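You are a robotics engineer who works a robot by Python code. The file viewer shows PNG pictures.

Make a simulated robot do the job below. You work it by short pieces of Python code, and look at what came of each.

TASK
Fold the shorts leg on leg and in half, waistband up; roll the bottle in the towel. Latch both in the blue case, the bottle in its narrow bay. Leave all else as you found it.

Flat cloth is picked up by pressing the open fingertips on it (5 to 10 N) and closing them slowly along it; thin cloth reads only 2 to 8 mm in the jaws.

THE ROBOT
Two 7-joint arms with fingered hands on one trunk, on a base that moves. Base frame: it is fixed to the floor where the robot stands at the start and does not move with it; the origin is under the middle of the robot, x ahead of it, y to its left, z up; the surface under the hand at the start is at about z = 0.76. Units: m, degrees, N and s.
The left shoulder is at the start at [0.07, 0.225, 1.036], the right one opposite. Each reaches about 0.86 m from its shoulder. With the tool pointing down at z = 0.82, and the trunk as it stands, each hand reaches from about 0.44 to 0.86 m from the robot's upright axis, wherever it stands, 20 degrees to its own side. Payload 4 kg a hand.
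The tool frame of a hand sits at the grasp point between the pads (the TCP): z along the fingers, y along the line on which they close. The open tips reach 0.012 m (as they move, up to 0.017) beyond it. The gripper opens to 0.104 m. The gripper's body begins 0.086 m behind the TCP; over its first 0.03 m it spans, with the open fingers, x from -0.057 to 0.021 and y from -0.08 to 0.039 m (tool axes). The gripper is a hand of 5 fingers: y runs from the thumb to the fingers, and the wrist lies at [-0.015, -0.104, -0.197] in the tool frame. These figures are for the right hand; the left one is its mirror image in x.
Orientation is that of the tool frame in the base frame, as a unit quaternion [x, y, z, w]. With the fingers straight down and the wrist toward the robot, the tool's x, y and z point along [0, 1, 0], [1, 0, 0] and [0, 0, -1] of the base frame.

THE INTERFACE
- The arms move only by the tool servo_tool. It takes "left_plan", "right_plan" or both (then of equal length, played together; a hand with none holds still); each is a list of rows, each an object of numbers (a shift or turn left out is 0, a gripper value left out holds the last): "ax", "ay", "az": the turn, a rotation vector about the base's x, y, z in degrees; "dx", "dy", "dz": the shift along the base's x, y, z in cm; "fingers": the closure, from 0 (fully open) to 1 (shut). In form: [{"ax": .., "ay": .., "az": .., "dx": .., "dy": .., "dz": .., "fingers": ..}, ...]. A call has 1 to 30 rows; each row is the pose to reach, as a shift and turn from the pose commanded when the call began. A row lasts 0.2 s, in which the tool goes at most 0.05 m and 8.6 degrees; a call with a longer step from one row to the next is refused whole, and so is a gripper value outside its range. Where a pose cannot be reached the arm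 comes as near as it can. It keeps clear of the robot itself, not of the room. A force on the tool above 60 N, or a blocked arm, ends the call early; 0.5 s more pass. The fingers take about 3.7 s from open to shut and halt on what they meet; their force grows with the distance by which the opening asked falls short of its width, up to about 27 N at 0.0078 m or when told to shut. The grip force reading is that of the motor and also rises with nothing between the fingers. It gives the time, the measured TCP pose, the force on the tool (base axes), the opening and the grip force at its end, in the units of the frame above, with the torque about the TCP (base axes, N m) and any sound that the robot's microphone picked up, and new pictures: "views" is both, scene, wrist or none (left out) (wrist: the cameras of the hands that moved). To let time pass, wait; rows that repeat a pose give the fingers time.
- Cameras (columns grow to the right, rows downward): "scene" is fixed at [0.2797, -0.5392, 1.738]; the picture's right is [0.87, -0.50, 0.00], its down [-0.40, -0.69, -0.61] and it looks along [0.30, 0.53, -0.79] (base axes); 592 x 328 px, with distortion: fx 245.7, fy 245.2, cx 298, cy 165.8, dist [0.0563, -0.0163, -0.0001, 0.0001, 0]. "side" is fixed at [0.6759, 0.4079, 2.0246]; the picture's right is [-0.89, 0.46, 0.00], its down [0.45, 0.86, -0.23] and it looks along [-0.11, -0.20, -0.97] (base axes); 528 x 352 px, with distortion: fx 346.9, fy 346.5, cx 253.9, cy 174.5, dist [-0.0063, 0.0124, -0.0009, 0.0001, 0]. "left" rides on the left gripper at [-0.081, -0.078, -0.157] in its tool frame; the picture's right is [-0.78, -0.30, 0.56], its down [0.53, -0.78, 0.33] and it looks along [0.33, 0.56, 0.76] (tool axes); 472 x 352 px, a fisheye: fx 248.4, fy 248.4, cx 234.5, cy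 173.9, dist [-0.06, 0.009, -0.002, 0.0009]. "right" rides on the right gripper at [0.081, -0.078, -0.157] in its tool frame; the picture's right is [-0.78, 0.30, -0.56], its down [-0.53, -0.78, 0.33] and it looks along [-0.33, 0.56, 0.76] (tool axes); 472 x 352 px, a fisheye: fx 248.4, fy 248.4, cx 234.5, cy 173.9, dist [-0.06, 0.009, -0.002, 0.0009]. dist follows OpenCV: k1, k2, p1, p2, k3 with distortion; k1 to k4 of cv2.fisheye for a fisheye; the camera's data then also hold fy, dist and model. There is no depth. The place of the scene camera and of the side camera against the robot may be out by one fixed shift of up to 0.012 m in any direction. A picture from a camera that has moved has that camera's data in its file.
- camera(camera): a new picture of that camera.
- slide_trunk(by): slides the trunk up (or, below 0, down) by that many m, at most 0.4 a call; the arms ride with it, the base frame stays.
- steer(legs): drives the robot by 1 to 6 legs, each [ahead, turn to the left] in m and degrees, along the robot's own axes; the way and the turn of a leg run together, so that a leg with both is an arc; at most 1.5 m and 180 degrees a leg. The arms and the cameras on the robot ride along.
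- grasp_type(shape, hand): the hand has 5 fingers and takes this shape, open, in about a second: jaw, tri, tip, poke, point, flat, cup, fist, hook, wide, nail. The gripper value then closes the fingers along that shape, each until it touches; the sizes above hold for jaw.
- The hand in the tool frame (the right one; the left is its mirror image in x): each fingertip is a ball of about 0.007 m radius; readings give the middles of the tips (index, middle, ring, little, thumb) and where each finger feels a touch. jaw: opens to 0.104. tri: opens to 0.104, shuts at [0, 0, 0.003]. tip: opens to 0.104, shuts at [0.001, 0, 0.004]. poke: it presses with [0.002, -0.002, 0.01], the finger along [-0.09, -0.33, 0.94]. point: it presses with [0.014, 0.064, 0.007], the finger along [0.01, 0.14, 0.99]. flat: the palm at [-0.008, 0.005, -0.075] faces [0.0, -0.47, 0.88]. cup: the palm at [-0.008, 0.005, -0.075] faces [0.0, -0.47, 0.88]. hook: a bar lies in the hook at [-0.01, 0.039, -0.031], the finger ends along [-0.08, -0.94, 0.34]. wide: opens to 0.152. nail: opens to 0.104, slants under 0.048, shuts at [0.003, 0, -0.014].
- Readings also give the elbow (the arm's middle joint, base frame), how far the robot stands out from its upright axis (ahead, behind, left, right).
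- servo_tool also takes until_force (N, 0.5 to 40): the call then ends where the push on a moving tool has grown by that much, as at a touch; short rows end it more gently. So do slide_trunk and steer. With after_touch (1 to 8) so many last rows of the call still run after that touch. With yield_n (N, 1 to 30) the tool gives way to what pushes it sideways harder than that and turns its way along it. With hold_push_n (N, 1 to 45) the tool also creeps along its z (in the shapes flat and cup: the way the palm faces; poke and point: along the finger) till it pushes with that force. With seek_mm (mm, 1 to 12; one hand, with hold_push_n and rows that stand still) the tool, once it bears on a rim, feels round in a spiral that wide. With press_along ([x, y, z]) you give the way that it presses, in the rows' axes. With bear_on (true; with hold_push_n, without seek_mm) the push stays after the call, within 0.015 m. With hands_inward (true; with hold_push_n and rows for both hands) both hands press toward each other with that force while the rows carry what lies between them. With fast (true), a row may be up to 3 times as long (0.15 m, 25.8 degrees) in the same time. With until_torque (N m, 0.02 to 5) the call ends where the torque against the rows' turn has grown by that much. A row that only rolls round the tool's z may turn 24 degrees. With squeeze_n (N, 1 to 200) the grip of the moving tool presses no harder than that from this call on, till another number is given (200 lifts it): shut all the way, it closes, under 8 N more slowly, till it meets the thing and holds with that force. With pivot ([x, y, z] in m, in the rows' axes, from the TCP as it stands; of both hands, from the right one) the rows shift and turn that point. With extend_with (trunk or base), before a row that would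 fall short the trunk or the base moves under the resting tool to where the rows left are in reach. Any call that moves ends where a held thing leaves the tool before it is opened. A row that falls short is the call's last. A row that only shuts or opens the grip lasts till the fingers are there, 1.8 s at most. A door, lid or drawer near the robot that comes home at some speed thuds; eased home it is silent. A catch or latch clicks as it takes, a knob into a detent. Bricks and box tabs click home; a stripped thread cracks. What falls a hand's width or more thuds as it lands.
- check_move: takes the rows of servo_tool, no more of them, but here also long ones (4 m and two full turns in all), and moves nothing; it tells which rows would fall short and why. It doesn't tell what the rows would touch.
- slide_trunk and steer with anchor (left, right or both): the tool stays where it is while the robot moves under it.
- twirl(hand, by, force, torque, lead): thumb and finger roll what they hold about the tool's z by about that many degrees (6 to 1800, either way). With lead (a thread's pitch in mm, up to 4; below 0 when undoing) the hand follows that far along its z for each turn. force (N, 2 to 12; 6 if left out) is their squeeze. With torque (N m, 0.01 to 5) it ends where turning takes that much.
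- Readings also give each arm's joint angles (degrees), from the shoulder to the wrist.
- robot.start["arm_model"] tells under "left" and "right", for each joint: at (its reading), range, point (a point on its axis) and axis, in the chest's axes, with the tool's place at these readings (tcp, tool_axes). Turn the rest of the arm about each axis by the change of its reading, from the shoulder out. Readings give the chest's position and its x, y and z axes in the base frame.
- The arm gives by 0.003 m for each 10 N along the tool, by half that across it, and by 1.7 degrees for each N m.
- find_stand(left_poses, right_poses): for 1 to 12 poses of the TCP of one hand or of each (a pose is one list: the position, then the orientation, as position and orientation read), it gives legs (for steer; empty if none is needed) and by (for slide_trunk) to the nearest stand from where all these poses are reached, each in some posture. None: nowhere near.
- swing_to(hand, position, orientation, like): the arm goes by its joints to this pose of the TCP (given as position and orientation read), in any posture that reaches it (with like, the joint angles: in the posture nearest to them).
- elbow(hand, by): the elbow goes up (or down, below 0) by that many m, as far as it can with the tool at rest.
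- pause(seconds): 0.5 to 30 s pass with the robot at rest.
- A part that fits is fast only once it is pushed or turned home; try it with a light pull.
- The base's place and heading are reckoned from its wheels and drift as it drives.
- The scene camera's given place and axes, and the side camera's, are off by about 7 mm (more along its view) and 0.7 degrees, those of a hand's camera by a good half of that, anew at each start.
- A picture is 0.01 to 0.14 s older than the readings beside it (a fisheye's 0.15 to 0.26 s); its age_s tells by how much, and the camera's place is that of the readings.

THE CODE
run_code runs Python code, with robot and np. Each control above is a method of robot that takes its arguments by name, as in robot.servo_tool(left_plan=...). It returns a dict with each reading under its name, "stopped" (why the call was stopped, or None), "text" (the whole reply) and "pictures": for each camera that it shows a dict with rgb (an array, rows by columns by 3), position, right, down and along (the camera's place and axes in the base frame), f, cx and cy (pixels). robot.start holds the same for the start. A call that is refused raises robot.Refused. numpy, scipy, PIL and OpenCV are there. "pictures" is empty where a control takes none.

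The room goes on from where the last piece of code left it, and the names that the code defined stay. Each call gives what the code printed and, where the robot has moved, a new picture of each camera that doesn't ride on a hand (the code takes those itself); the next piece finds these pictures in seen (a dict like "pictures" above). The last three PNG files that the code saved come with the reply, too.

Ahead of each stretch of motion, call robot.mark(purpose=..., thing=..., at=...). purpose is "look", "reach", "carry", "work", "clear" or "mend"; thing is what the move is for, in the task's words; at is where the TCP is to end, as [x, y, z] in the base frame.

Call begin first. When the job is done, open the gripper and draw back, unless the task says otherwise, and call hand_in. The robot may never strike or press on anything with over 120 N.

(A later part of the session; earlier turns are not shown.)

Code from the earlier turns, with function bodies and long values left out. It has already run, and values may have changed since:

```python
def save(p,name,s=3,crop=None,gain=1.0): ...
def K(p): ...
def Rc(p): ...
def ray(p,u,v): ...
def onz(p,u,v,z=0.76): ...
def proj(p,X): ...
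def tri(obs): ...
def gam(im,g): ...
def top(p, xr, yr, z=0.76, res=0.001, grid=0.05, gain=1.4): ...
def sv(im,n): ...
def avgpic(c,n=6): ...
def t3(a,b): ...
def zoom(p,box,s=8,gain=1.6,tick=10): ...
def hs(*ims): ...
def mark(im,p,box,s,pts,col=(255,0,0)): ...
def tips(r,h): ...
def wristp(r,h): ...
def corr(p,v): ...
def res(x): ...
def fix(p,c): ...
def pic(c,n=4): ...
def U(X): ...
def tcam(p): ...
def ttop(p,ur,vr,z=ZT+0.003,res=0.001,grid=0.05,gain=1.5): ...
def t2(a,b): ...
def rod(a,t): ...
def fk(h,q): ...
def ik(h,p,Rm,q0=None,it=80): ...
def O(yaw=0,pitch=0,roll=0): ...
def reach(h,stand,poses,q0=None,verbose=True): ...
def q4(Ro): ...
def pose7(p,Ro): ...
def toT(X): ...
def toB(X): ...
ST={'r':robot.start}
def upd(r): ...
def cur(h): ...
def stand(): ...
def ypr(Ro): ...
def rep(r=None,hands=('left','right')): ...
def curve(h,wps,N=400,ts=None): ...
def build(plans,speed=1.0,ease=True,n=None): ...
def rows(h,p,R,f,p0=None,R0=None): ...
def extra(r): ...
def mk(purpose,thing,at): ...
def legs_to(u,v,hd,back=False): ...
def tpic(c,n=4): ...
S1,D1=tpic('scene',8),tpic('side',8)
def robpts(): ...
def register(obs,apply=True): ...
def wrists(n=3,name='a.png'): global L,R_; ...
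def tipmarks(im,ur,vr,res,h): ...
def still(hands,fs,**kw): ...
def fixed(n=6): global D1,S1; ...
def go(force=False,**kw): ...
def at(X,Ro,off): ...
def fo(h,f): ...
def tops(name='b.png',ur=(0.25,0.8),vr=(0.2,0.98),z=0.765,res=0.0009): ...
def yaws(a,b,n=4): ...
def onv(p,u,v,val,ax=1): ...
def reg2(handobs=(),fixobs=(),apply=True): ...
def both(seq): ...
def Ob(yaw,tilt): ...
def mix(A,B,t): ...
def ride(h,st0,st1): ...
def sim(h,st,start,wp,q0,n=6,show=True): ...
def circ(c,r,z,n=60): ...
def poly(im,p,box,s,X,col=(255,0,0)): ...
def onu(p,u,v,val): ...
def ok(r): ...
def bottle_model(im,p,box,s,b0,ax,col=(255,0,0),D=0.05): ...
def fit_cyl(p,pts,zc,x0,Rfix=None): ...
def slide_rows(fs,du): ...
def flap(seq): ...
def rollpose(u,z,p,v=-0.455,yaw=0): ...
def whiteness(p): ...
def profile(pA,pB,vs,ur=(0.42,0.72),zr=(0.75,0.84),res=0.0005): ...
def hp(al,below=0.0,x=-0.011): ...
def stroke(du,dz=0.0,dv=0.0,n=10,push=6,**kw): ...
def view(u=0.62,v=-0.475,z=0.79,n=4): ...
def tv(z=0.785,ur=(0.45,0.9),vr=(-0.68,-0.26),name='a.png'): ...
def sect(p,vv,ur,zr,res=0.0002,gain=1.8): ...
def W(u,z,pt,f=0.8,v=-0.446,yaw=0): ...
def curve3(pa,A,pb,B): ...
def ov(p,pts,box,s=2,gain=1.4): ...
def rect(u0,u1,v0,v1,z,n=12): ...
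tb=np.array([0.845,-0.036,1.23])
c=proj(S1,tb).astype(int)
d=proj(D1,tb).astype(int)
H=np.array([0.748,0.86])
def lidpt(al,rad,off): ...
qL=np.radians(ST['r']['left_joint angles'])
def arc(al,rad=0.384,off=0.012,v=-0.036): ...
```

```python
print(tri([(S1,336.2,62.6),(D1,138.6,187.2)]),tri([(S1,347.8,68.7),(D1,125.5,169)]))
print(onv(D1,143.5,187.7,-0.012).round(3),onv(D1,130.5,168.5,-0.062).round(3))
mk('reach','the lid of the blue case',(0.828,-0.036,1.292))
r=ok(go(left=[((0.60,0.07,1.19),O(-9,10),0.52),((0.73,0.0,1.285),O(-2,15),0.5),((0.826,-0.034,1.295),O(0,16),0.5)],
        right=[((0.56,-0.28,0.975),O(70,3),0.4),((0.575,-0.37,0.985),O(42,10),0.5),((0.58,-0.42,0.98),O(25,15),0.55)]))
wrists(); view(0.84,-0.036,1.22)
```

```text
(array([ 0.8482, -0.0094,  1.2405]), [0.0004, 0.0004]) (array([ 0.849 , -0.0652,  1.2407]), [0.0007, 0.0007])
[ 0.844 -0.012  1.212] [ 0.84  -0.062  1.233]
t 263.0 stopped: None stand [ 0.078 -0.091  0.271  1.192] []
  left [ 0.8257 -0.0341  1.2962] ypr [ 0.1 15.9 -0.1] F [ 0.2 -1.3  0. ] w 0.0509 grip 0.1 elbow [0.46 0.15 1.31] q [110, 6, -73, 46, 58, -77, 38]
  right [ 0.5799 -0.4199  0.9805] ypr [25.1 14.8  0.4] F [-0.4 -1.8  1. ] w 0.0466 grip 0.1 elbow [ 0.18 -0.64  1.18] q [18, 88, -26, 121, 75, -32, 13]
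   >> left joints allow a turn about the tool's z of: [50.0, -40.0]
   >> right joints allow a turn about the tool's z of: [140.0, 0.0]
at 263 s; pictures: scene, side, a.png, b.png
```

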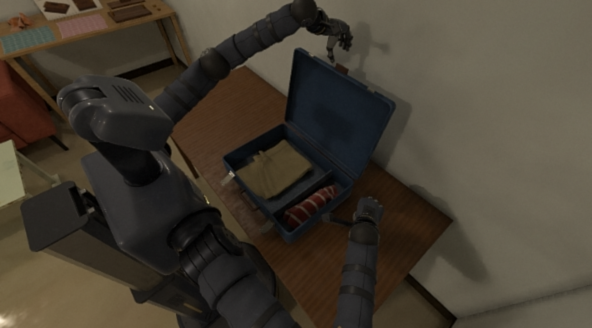

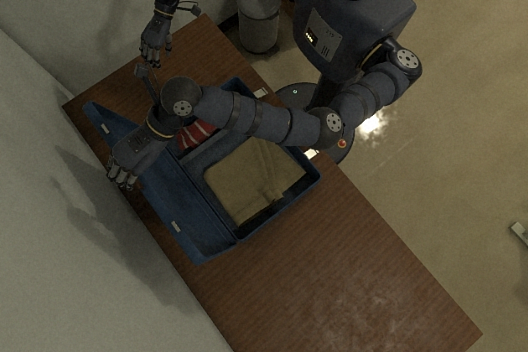

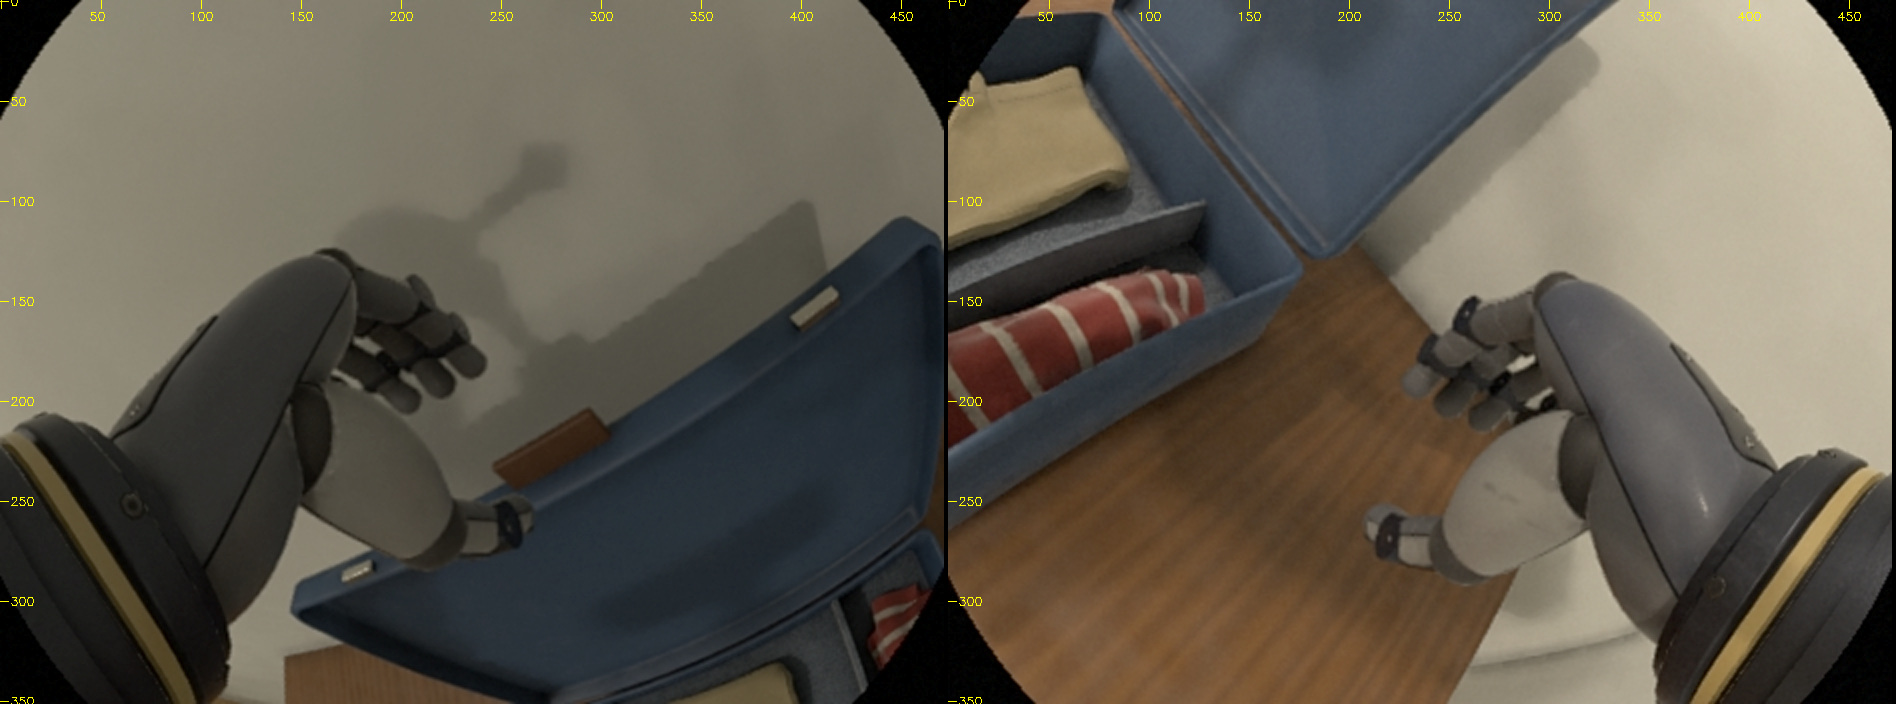

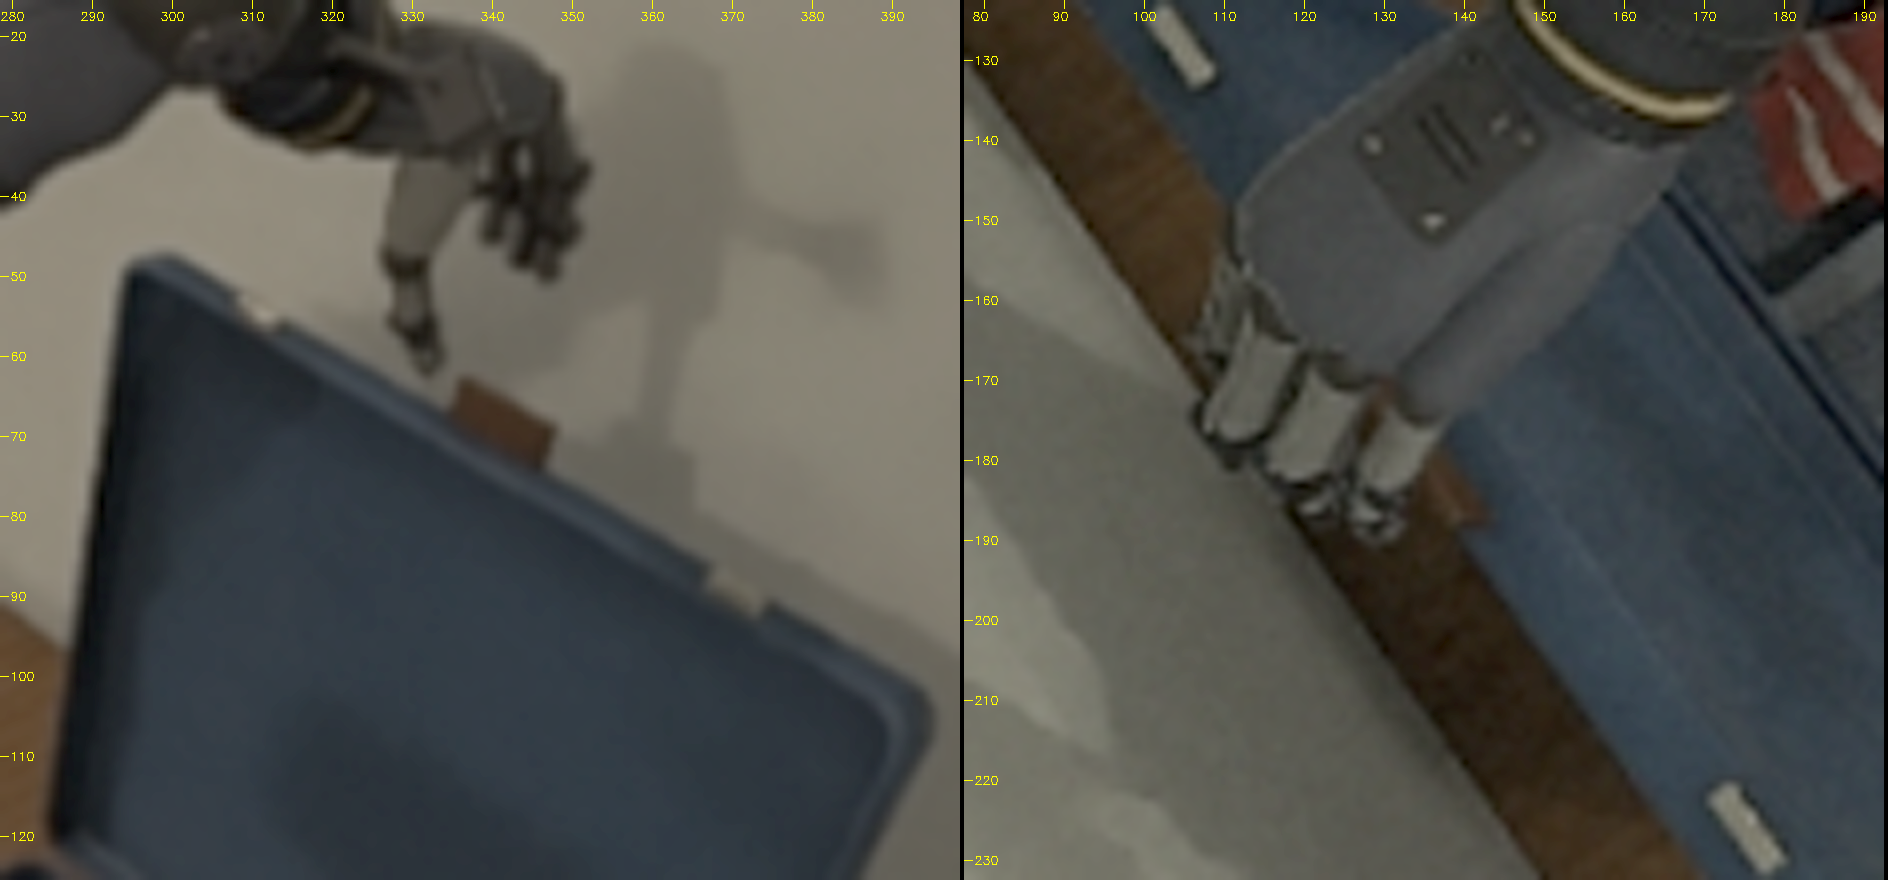

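```python
L=tpic('left',10); R_=tpic('right',10); fixed(10)
sv(hs(zoom(L,(235,190,320,260),11,1.6,5),zoom(L,(385,100,472,185),10,1.6,5)),'a.png')
sv(hs(zoom(R_,(130,80,220,175),10,1.5,5),zoom(L,(140,265,220,325),11,1.6,5)),'b.png')
```

```text
at 263 s; pictures: a.png, b.png
```

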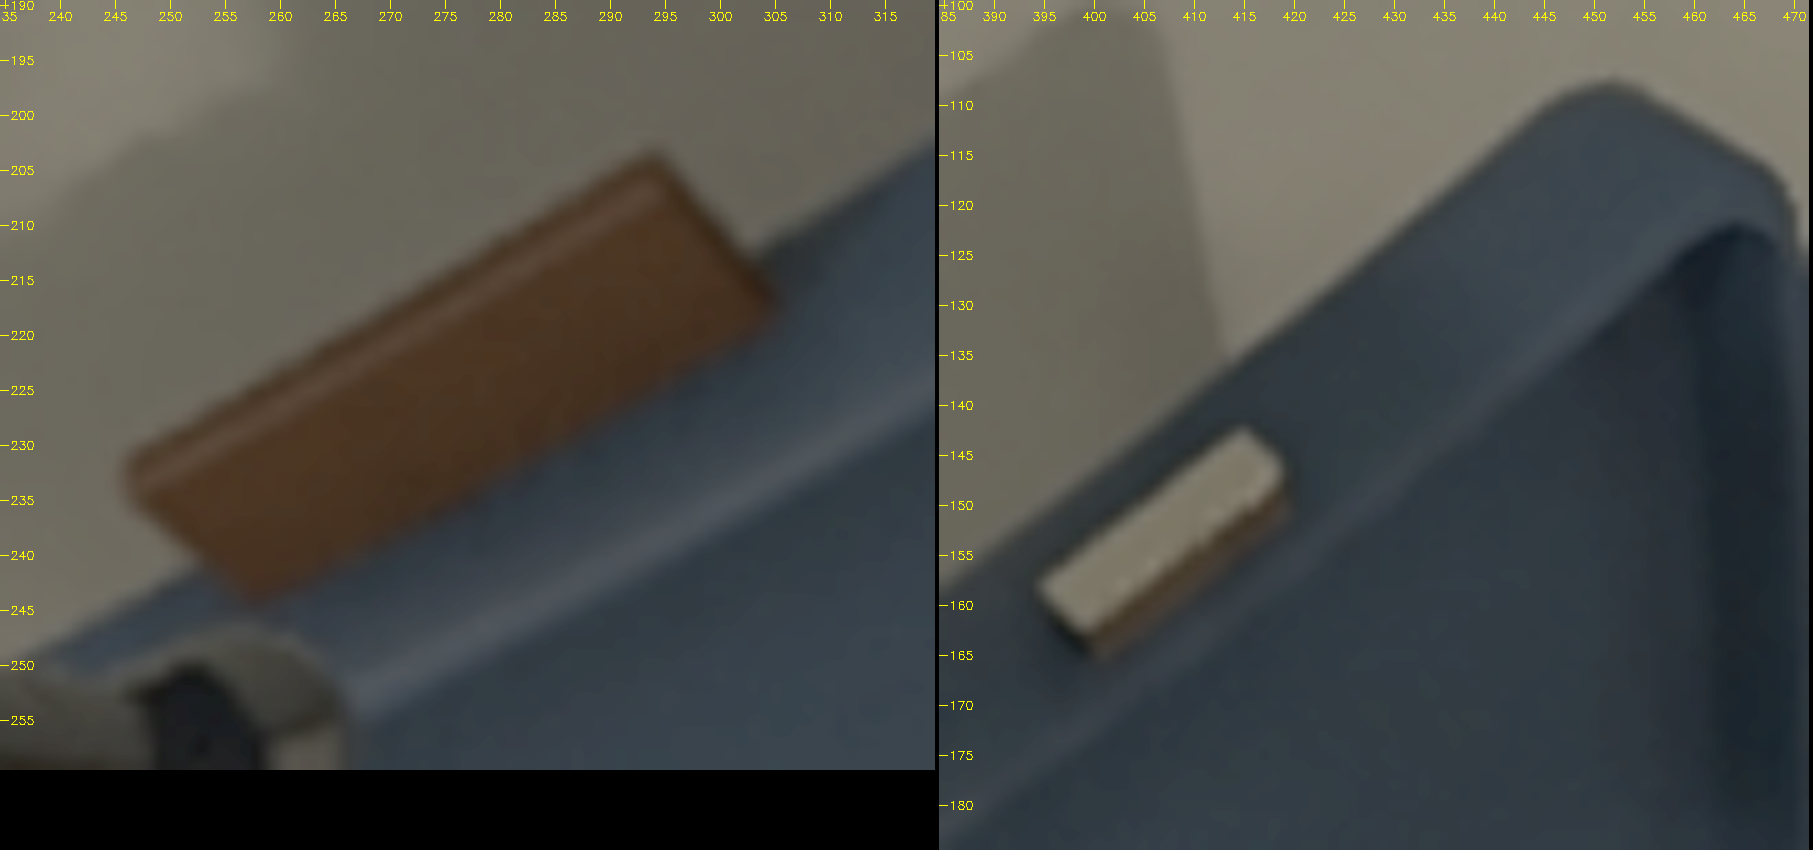

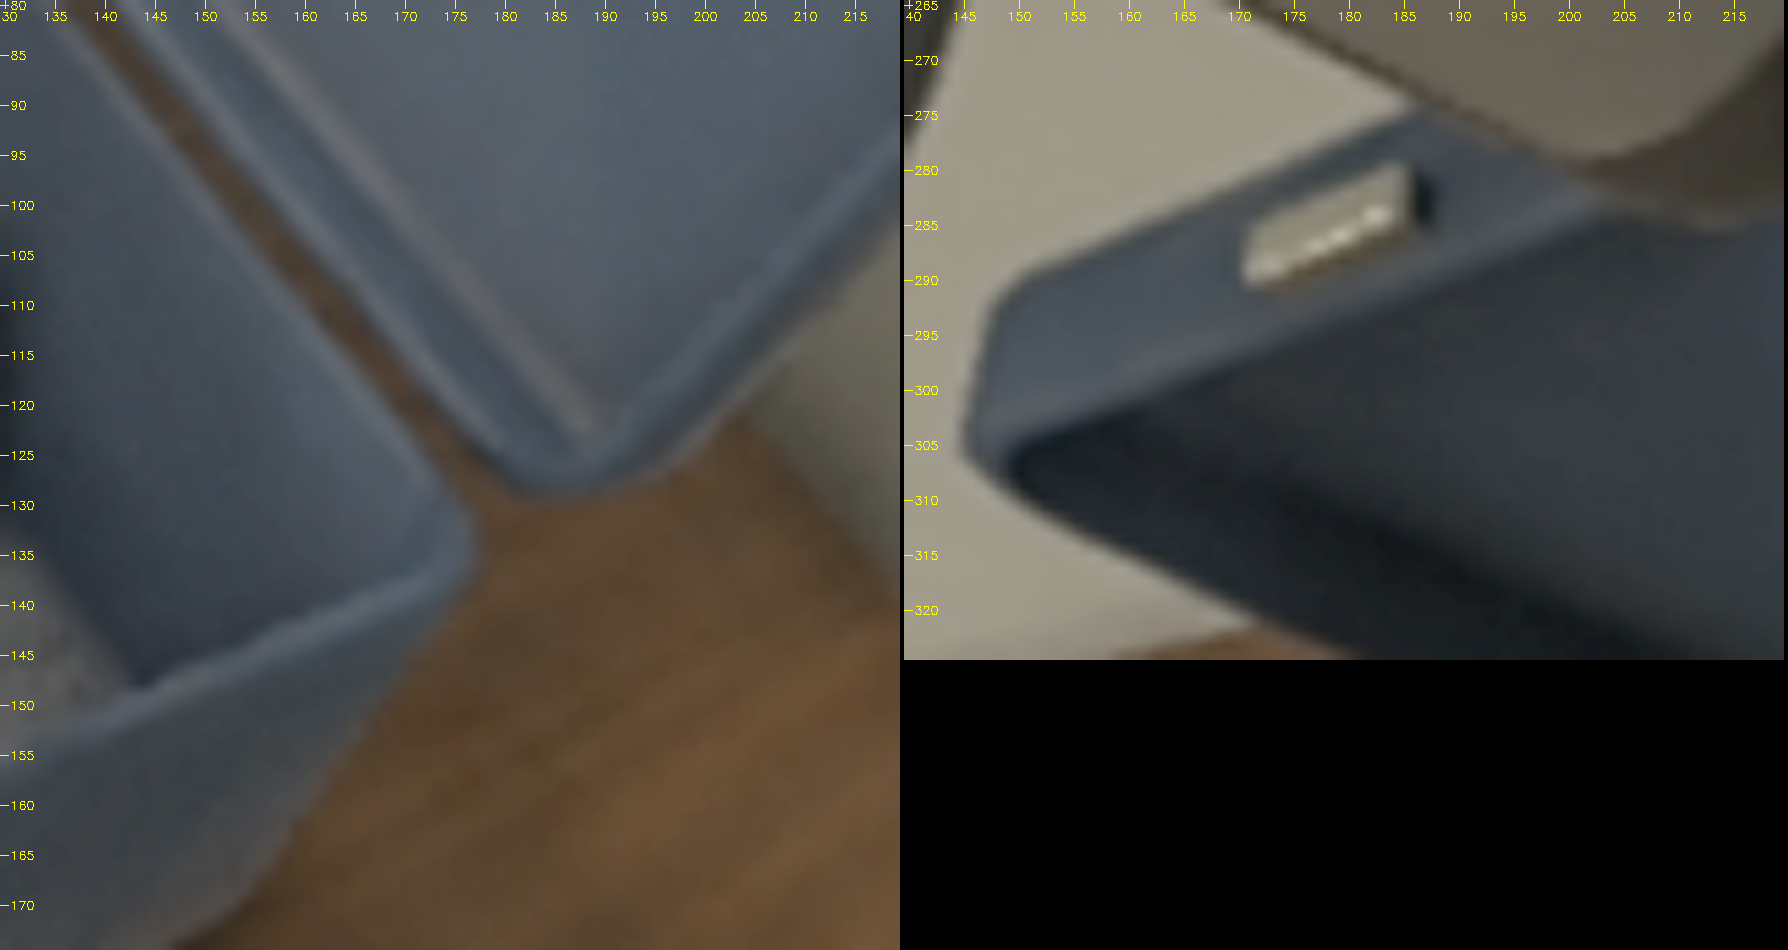

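```python
from scipy.optimize import least_squares
def pair(p,a,b,w):
    f=lambda x:np.r_[proj(p,np.array([x[0],x[1]+w/2,x[2]]))-a,proj(p,np.array([x[0],x[1]-w/2,x[2]]))-b]
    s=least_squares(f,[0.84,-0.036,1.22]); return s.x.round(4),np.abs(s.fun).max().round(2)
print('catches fixed', tri([(S1,310.5,54),(D1,175.3,226)]), tri([(S1,370.5,89.5),(D1,104.5,128.3)]))
print('catches wrist',pair(L,(178,284.7),(407,152.7),0.304))
for w in (0.052,0.056,0.06): print('tab top',w,pair(L,(246.3,232.5),(294.5,204.3),w),'base',pair(L,(257.5,244.5),(305.5,217.3),w))
print('tab tri',tri([(L,246.3,232.5),(S1,336.2,62.6),(D1,138.6,187.2)]),tri([(L,294.5,204.3),(S1,347.8,68.7),(D1,125.5,169)]))
# rear rim and lid foot seen by the right hand, at the side plane
for q in [(176.5,133),(181,128.5),(197,126.5),(217,102),(300,19)]: print(q,[onv(R_,*q,v)[[0,2]].round(3).tolist() for v in (-0.272,-0.283)])
print('lid front inner edge',onv(L,469,120,-0.279),onv(L,146,305,0.207),'outer',onv(L,452,107.5,-0.279),onv(L,148,291,0.207))
```

```text
catches fixed (array([0.8333, 0.1139, 1.2288]), [0.0012, 0.0012]) (array([ 0.8339, -0.1881,  1.2266]), [0.0009, 0.0009])
catches wrist (array([ 0.8392, -0.035 ,  1.2259]), np.float64(0.03))
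tab top 0.052 (array([ 0.838 , -0.0434,  1.2595]), np.float64(0.02)) base (array([ 0.8291, -0.0451,  1.2465]), np.float64(0.14))
tab top 0.056 (array([ 0.8479, -0.0381,  1.2468]), np.float64(0.02)) base (array([ 0.8383, -0.0399,  1.2328]), np.float64(0.14))
tab top 0.06 (array([ 0.8579, -0.0328,  1.2342]), np.float64(0.02)) base (array([ 0.8476, -0.0348,  1.2192]), np.float64(0.14))
tab tri (array([ 0.8489, -0.0088,  1.242 ]), [0.0023, 0.0019, 0.0007]) (array([ 0.8498, -0.065 ,  1.2416]), [0.0018, 0.0009, 0.0015])
(176.5, 133) [[0.757, 0.849], [0.728, 0.873]]
(181, 128.5) [[0.761, 0.86], [0.732, 0.883]]
(197, 126.5) [[0.824, 0.843], [0.79, 0.867]]
(217, 102) [[0.82, 0.913], [0.787, 0.931]]
(300, 19) [[0.835, 1.12], [0.8, 1.119]]
lid front inner edge [ 0.82492741 -0.279       1.21760645] [0.83153744 0.207      1.21637142] outer [ 0.85427682 -0.279       1.21451386] [0.85762609 0.207      1.21306556]
at 263 s; pictures: none, as the robot has not moved
```

```python
L_pre=L
H=np.array([0.752,0.862]); A0=102.0
def lid3(al,rad,off,v=-0.036):
    x=lidpt(al,rad,off); return np.array([x[0],v,x[1]])
oT=O(0,8,-15)
TH=lambda f: np.array([0,-(0.060-0.052*f),0.003])
X=at(lid3(A0,0.377,0.022-0.0185*np.cos(np.radians(21))),oT,TH(0.78)); print(np.round(X,4))
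mk('reach','the lid of the blue case',X)
r=ok(go(left=[(tuple(np.array(X)+[-0.001,0.003,0.028]),O(0,10,-12),0.76),(X,oT,0.78)],n=8))
L=tpic('left',8); print(ST['r']['left_fingertips'])
sv(zoom(L,(190,140,350,290),9,1.7,10),'a.png')
```

```text
[ 0.8538 -0.0345  1.2353]
t 265.1 stopped: None stand [ 0.078 -0.091  0.271  1.192] [('left_touch', [None, None, None, None, [-0.0005, -0.0062, 0.0039]])]
  left [ 0.8521 -0.0342  1.2351] ypr [ -0.    8.1 -14.9] F [-3.3 -1.1  1.1] w 0.0227 grip 0.2 elbow [0.47 0.15 1.27] q [103, 6, -65, 37, 64, -71, 36]
   >> left joints allow a turn about the tool's z of: [40.0, -30.0]
[[-0.006, 0.0131, 0.0033], [0.0106, 0.0176, 0.0028], [0.0274, 0.0174, -0.0004], [0.0436, 0.0186, -0.0124], [-0.0011, -0.0123, 0.0008]]
at 265 s; pictures: scene, side, a.png
```

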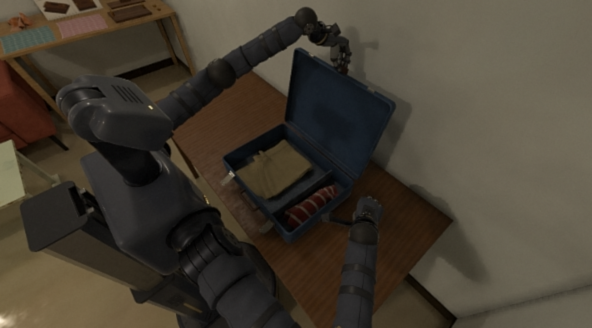

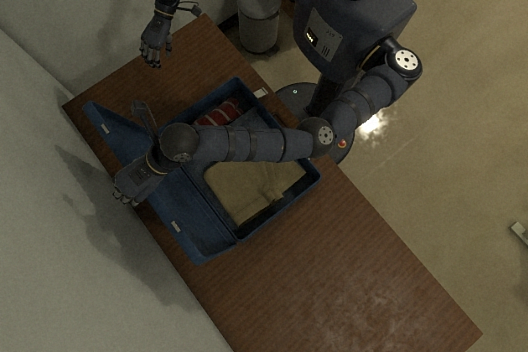

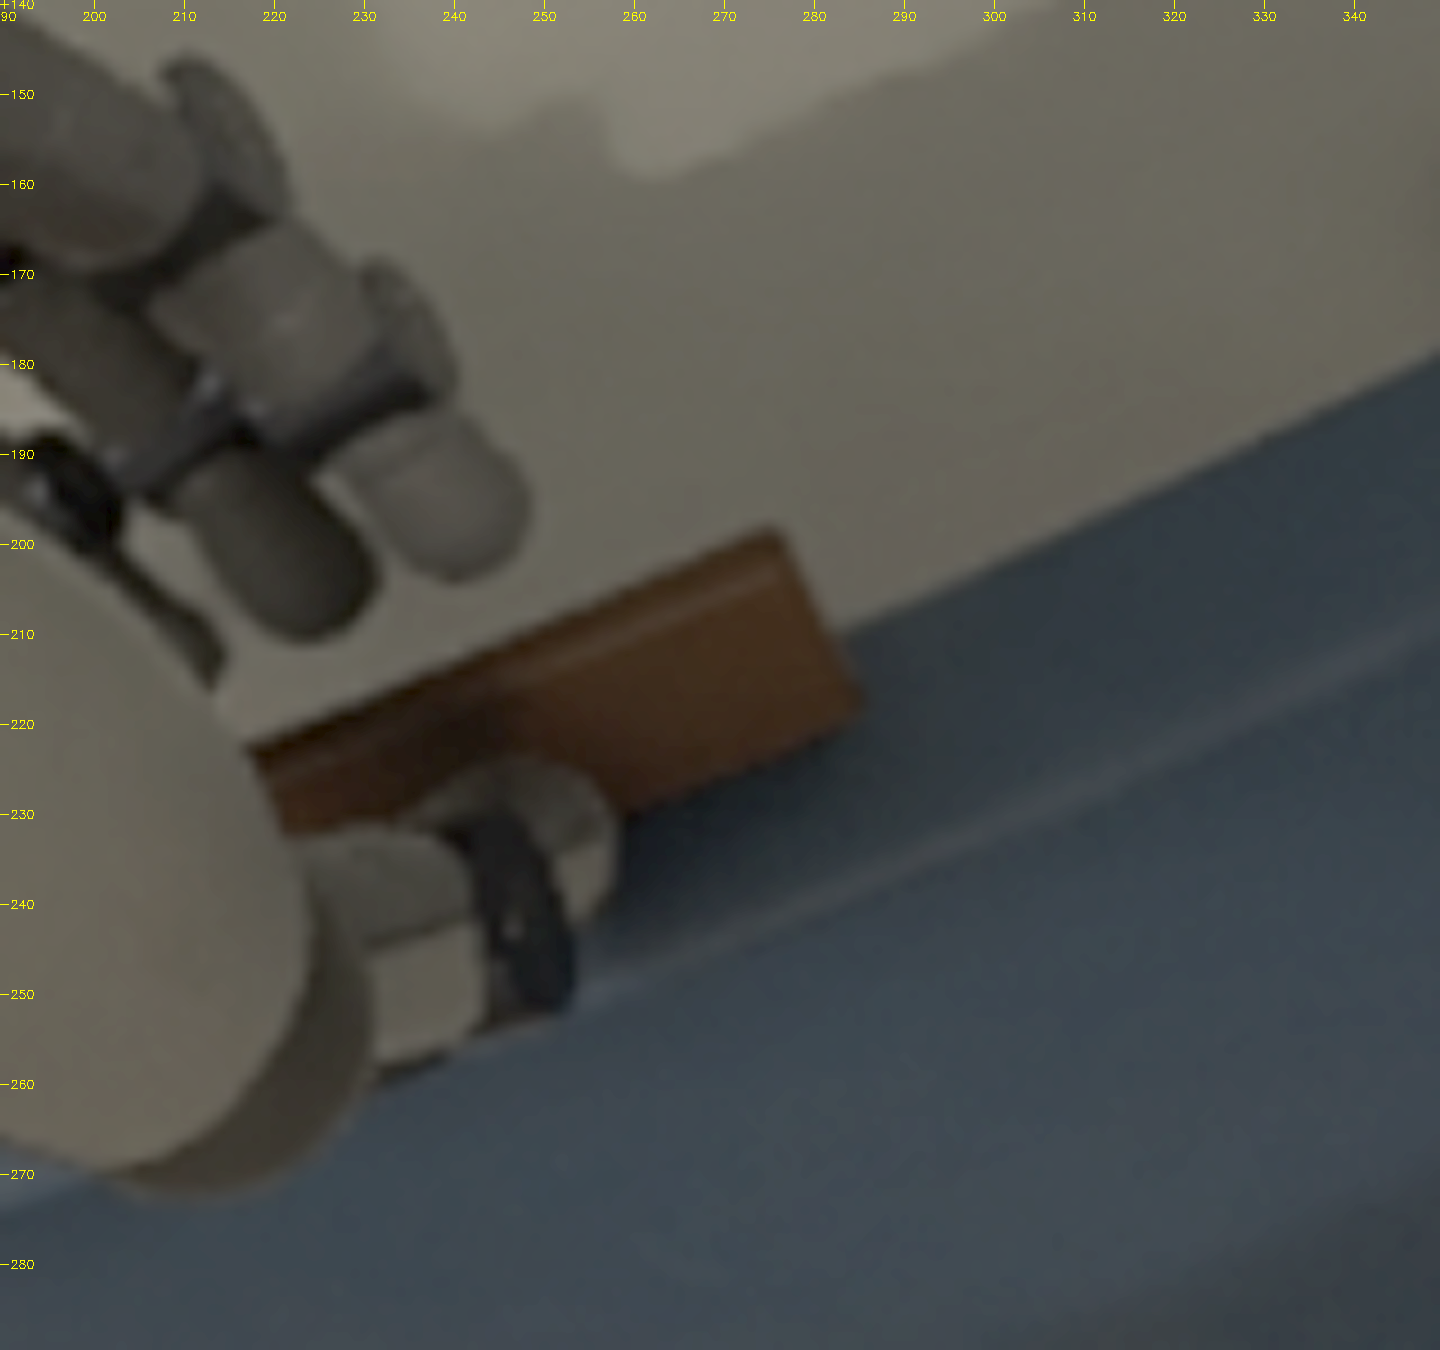

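```python
def polar(x):
    d=np.array([x[0],x[2]])-H; a=np.radians(A0); return np.array([d@[-np.cos(a),np.sin(a)],d@[np.sin(a),np.cos(a)],x[1]]).round(4)
for nm,a,b in [('top',(294.5,204.3),(275.7,199.7)),('base',(305.5,217.3),(285.7,217.7))]:
    X_,e=tri([(L_pre,*a),(L,*b)]); print(nm,X_,e,polar(X_))
    for v in (-0.063,-0.065,-0.067): print('   ',v,polar(onv(L,*b,v)),polar(onv(L_pre,*a,v)))
for x in tips(ST['r'],'left'): print('tip',polar(toT(x)))
p,Ro=cur('left'); print('touch',polar(p+Ro.apply([-0.0005,-0.0062,0.0039])),'tcp',polar(p))
```

```text
top [ 0.8449 -0.0667  1.25  ] [0.0005, 0.0005] [ 0.3988  0.0102 -0.0667]
    -0.063 [ 0.3359  0.0712 -0.063 ] [ 0.3865  0.0256 -0.063 ]
    -0.065 [ 0.3724  0.0355 -0.065 ] [ 0.3929  0.018  -0.065 ]
    -0.067 [ 4.089e-01 -2.000e-04 -6.700e-02] [ 0.3992  0.0105 -0.067 ]
base [ 0.8375 -0.0679  1.2337] [0.0005, 0.0005] [ 0.3814  0.0064 -0.0679]
    -0.063 [ 0.2624  0.1042 -0.063 ] [ 0.3627  0.0262 -0.063 ]
    -0.065 [ 0.3135  0.062  -0.065 ] [ 0.37    0.0186 -0.065 ]
    -0.067 [ 0.3646  0.0197 -0.067 ] [ 0.3773  0.011  -0.067 ]
tip [ 0.3887  0.0334 -0.0404]
tip [ 0.3865  0.0384 -0.024 ]
tip [ 0.3851  0.038  -0.007 ]
tip [0.3923 0.036  0.0118]
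tip [ 0.3811  0.009  -0.0359]
touch [ 0.3802  0.0158 -0.0359] tcp [ 0.3858  0.0203 -0.0342]
at 265 s; pictures: none, as the robot has not moved
```

```python
mk('work','the lid of the blue case',lid3(68,0.383,0.019))
p,Ro=cur('left')
r=ok(go(left=[(tuple(p+[-0.001,0,0.0]),Ro,1.0)],n=3,squeeze_n=9))
print(ST['r']['left_fingertips'])
for x in tips(ST['r'],'left'): print('tip',polar(toT(x)))
THC=np.array(ST['r']['left_fingertips'][4]); t0=polar(toT(tips(ST['r'],'left')[4]))
def arc(al,drad=0.0):
    Ro=O(0,np.interp(al,[0,A0],[68,8]),np.interp(al,[70,A0],[0,-15]))
    X=lid3(al,t0[0]+np.interp(al,[0,A0],[0.002,0])+drad,t0[1],t0[2]); return (at(X,Ro,THC),Ro,1.0)
print(arc(A0)[0],cur('left')[0])
if 0.002<r['left_width']<0.012 and r['left_gripper_force']>4:
    r=go(left=[arc(a) for a in (98,93,88,83,78,73,68)],speed=0.45)
    print(ST['r']['left_fingertips'])
wrists()
```

```text
t 267.0 stopped: None stand [ 0.078 -0.091  0.271  1.192] [('left_touch', [[-0.0063, 0.0027, 0.0008], None, None, None, [0.0005, -0.0052, 0.0037]])]
  left [ 0.8506 -0.0347  1.2357] ypr [ -0.1   8.1 -14.9] F [-5.4 -1.2  2.8] w 0.0123 grip 8.9 elbow [0.47 0.15 1.27] q [103, 6, -65, 37, 64, -71, 36]
   >> left joints allow a turn about the tool's z of: [40.0, -30.0]
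[[-0.0068, 0.0087, 0.0031], [0.0116, 0.0131, 0.0031], [0.0266, 0.01, -0.0006], [0.0435, 0.0121, -0.0121], [0.0005, -0.01, 0.0019]]
tip [ 0.3879  0.0276 -0.0418]
tip [ 0.3847  0.0327 -0.0239]
tip [ 0.3833  0.0294 -0.0085]
tip [0.3902 0.0284 0.0108]
tip [ 0.3808  0.01   -0.0351]
(np.float64(0.8505924996663323), np.float64(-0.034735785973900424), np.float64(1.2356906063540667)) [ 0.85055865 -0.03474631  1.2357    ]
at 267 s; pictures: scene, side, a.png
```

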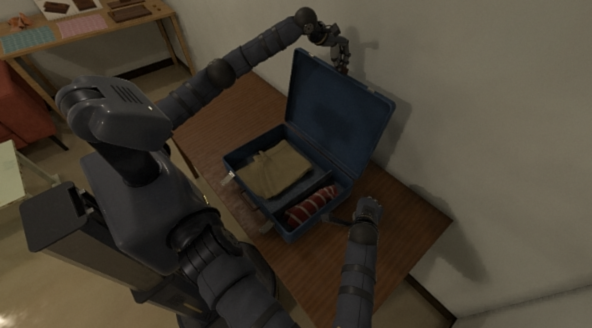

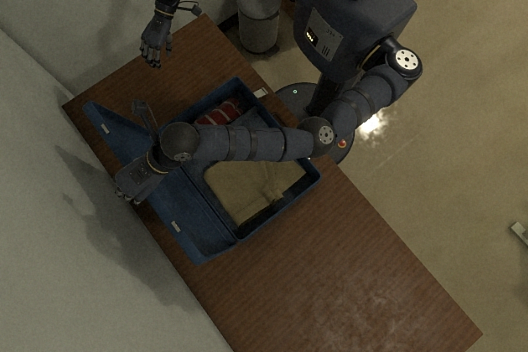

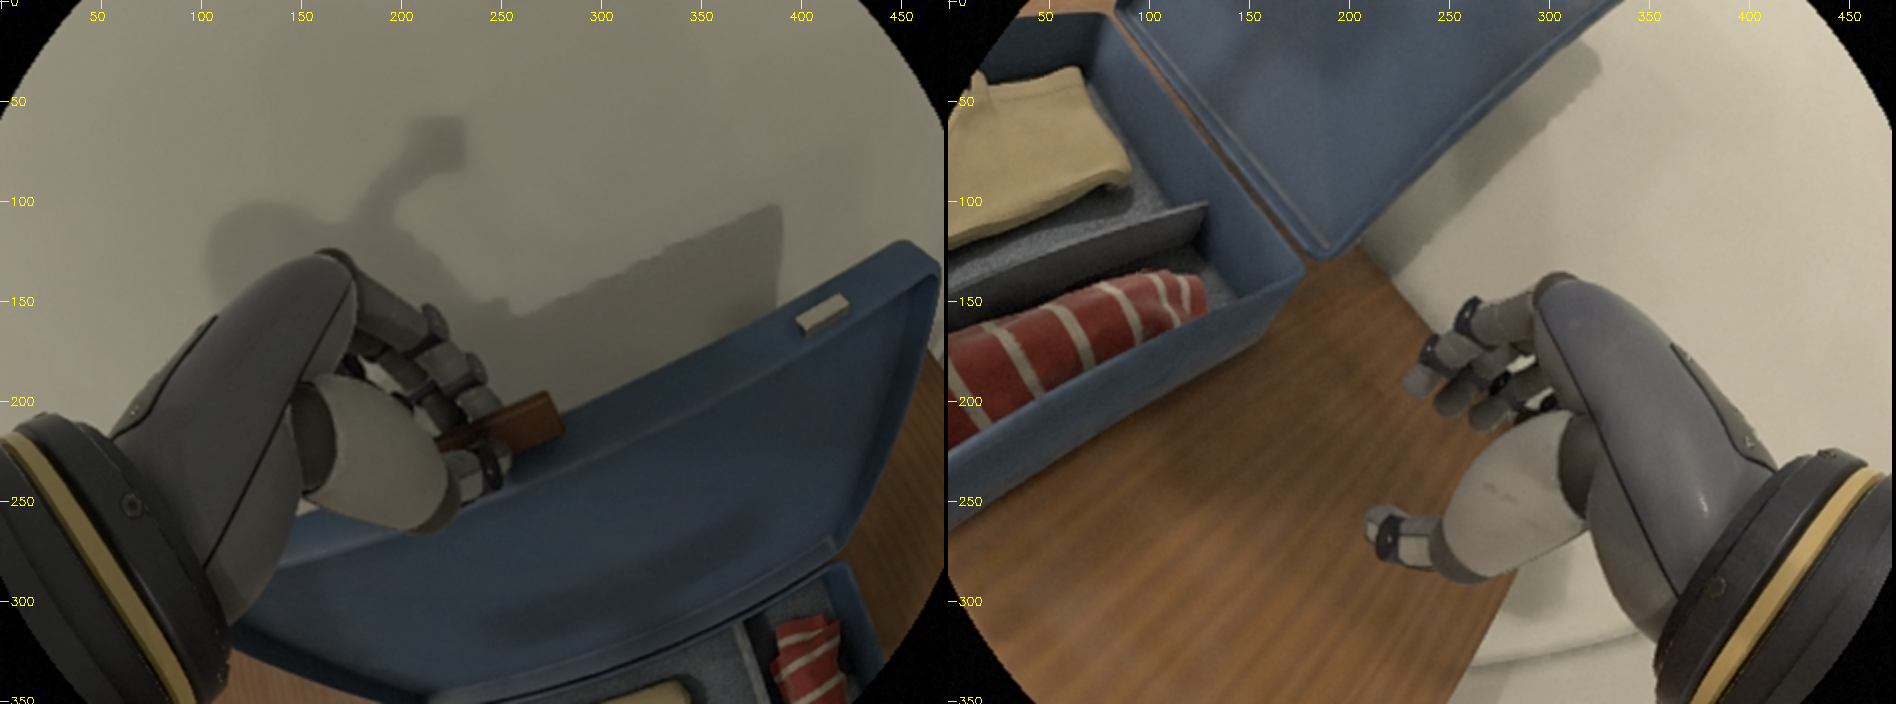

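```python
r=go(left=[arc(a) for a in (98,93,88,83,78,73,68)],speed=0.45)
print(ST['r']['left_fingertips'])
wrists(); L=tpic('left',6); sv(zoom(L,(190,140,350,290),6,1.7,10),'b.png')
```

```text
t 270.0 stopped: None stand [ 0.078 -0.091  0.171  1.192] [('left_touch', [[-0.006, 0.0042, 0.0023], [0.0103, 0.0041, 0.0015], [0.0265, 0.0037, 0.0002], None, [0.0001, -0.0018, 0.0012]])]
  left [ 0.6269 -0.0346  1.2262] ypr [ 0.  28.3 -0. ] F [-0.8  0.6  3.7] w 0.0083 grip 9.3 elbow [0.43 0.28 1.27] q [105, 29, -76, 118, 46, -97, 79]
   >> left joints allow a turn about the tool's z of: [230.0, -100.0]
[[-0.0068, 0.0083, 0.0032], [0.0113, 0.0097, 0.0027], [0.0266, 0.01, -0.0006], [0.0417, 0.0079, -0.0121], [0.0003, -0.0085, 0.0019]]
at 270 s; pictures: scene, side, a.png, b.png
```

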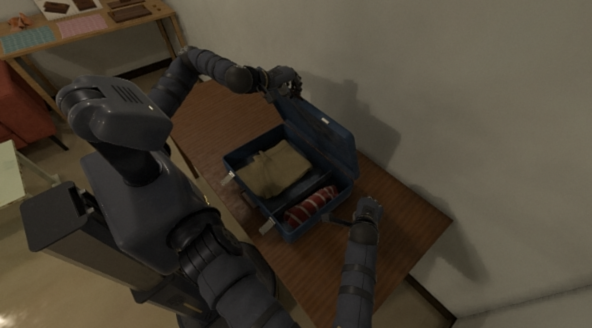

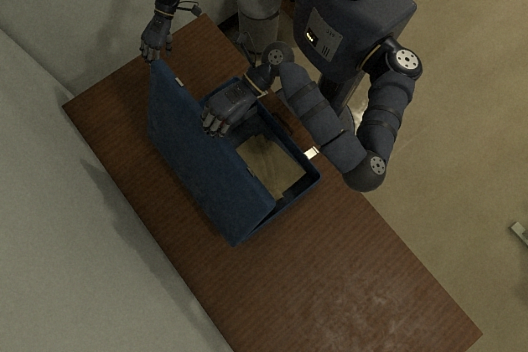

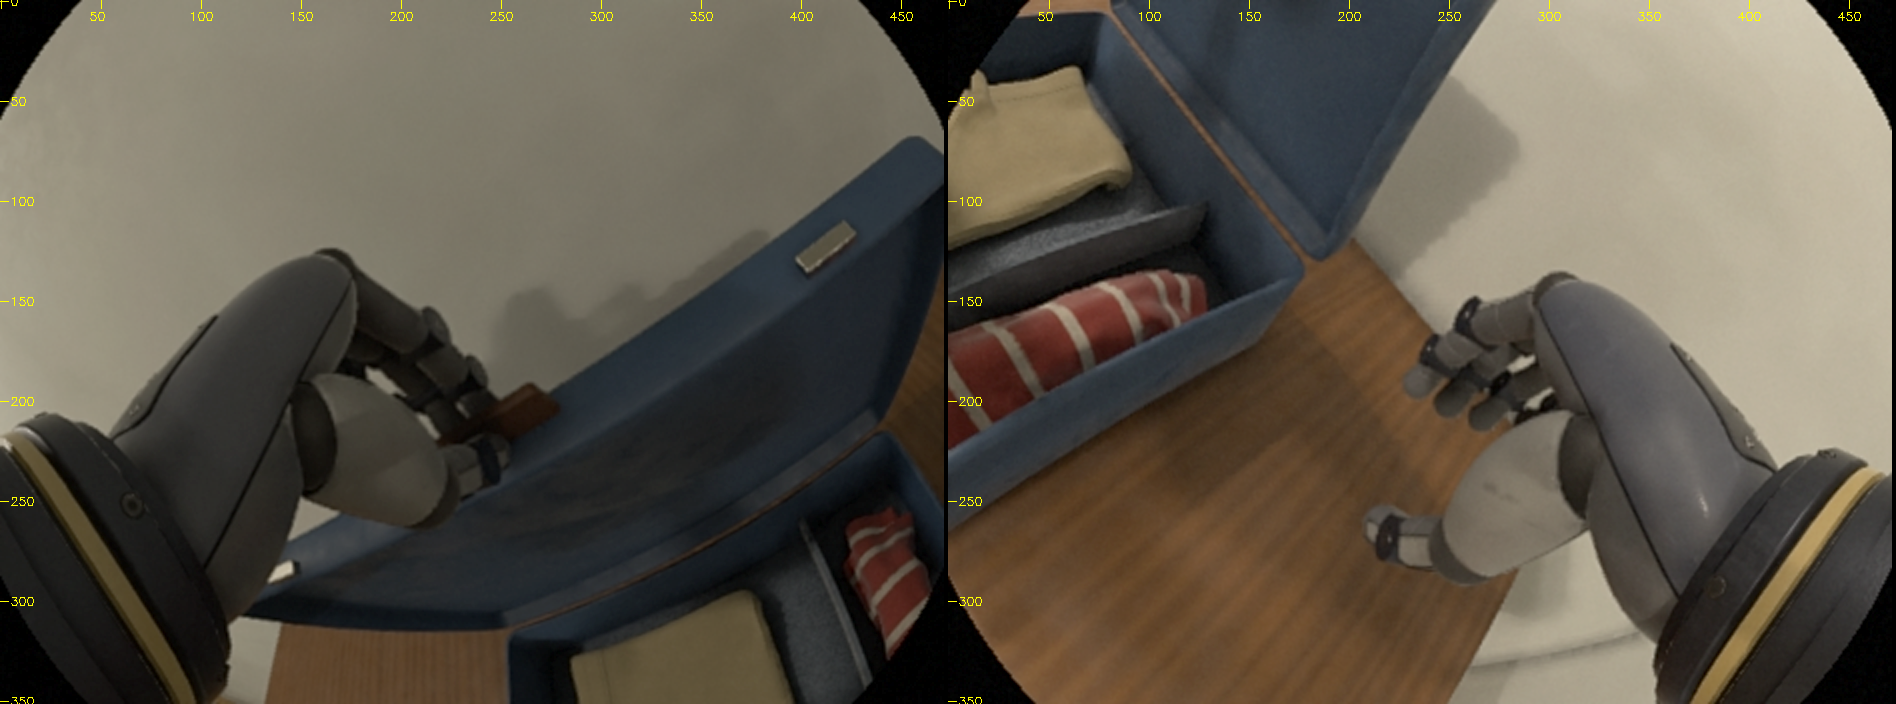

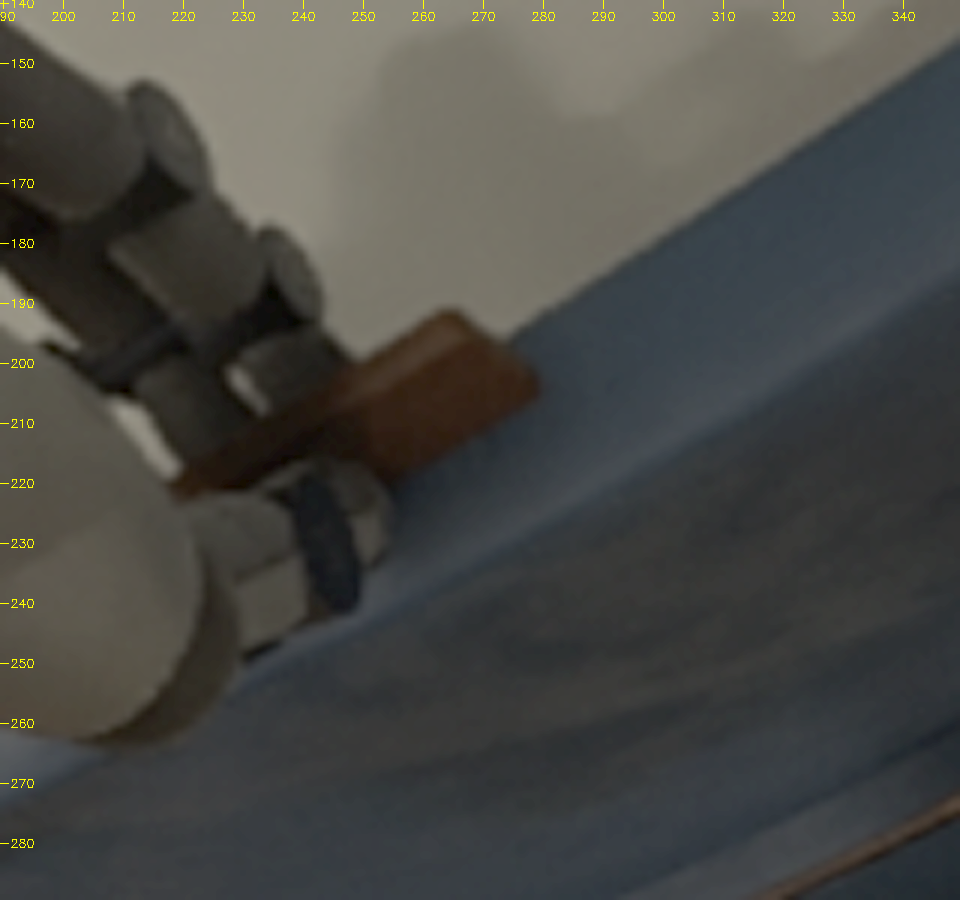

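```python
mk('work','the lid of the blue case',arc(0)[0])
r=upd(robot.steer(legs=[[-0.22,0.0]],anchor='left')); rep(r); extra(r)
wrists(); L=tpic('left',6); sv(zoom(L,(190,140,350,290),6,1.7,10),'b.png')
b=go(left=[arc(a) for a in (60,52,44,36,28,20,12,6,2)],check=True,speed=0.5)
```

```text
t 274.9 stopped: None stand [-0.138 -0.09   0.171  1.191] [('left_touch', [[-0.0053, 0.003, 0.0029], None, [0.027, 0.0036, 0.0002], None, [0.0003, -0.0031, 0.0034]])]
  left [ 0.6264 -0.0345  1.2267] ypr [-0.1 28.   0.2] F [-2.   3.1  4.8] w 0.0062 grip 9.2 elbow [0.25 0.2  1.26] q [101, 15, -78, 66, 42, -67, 56]
  right [ 0.3586 -0.4201  0.9806] ypr [25.1 14.7  0.3] F [-0.4 -2.8  0.8] w 0.0466 grip 0.1 elbow [-0.04 -0.65  1.18] q [18, 88, -26, 121, 75, -33, 13]
21 rows: every row is in reach
left fingertips at the last pose, as now bent (base frame): [[0.365, 0.016, 0.901], [0.363, 0.032, 0.903], [0.358, 0.047, 0.903], [0.343, 0.06, 0.907], [0.357, 0.02, 0.887]]
at 275 s; pictures: scene, side, a.png, b.png
```

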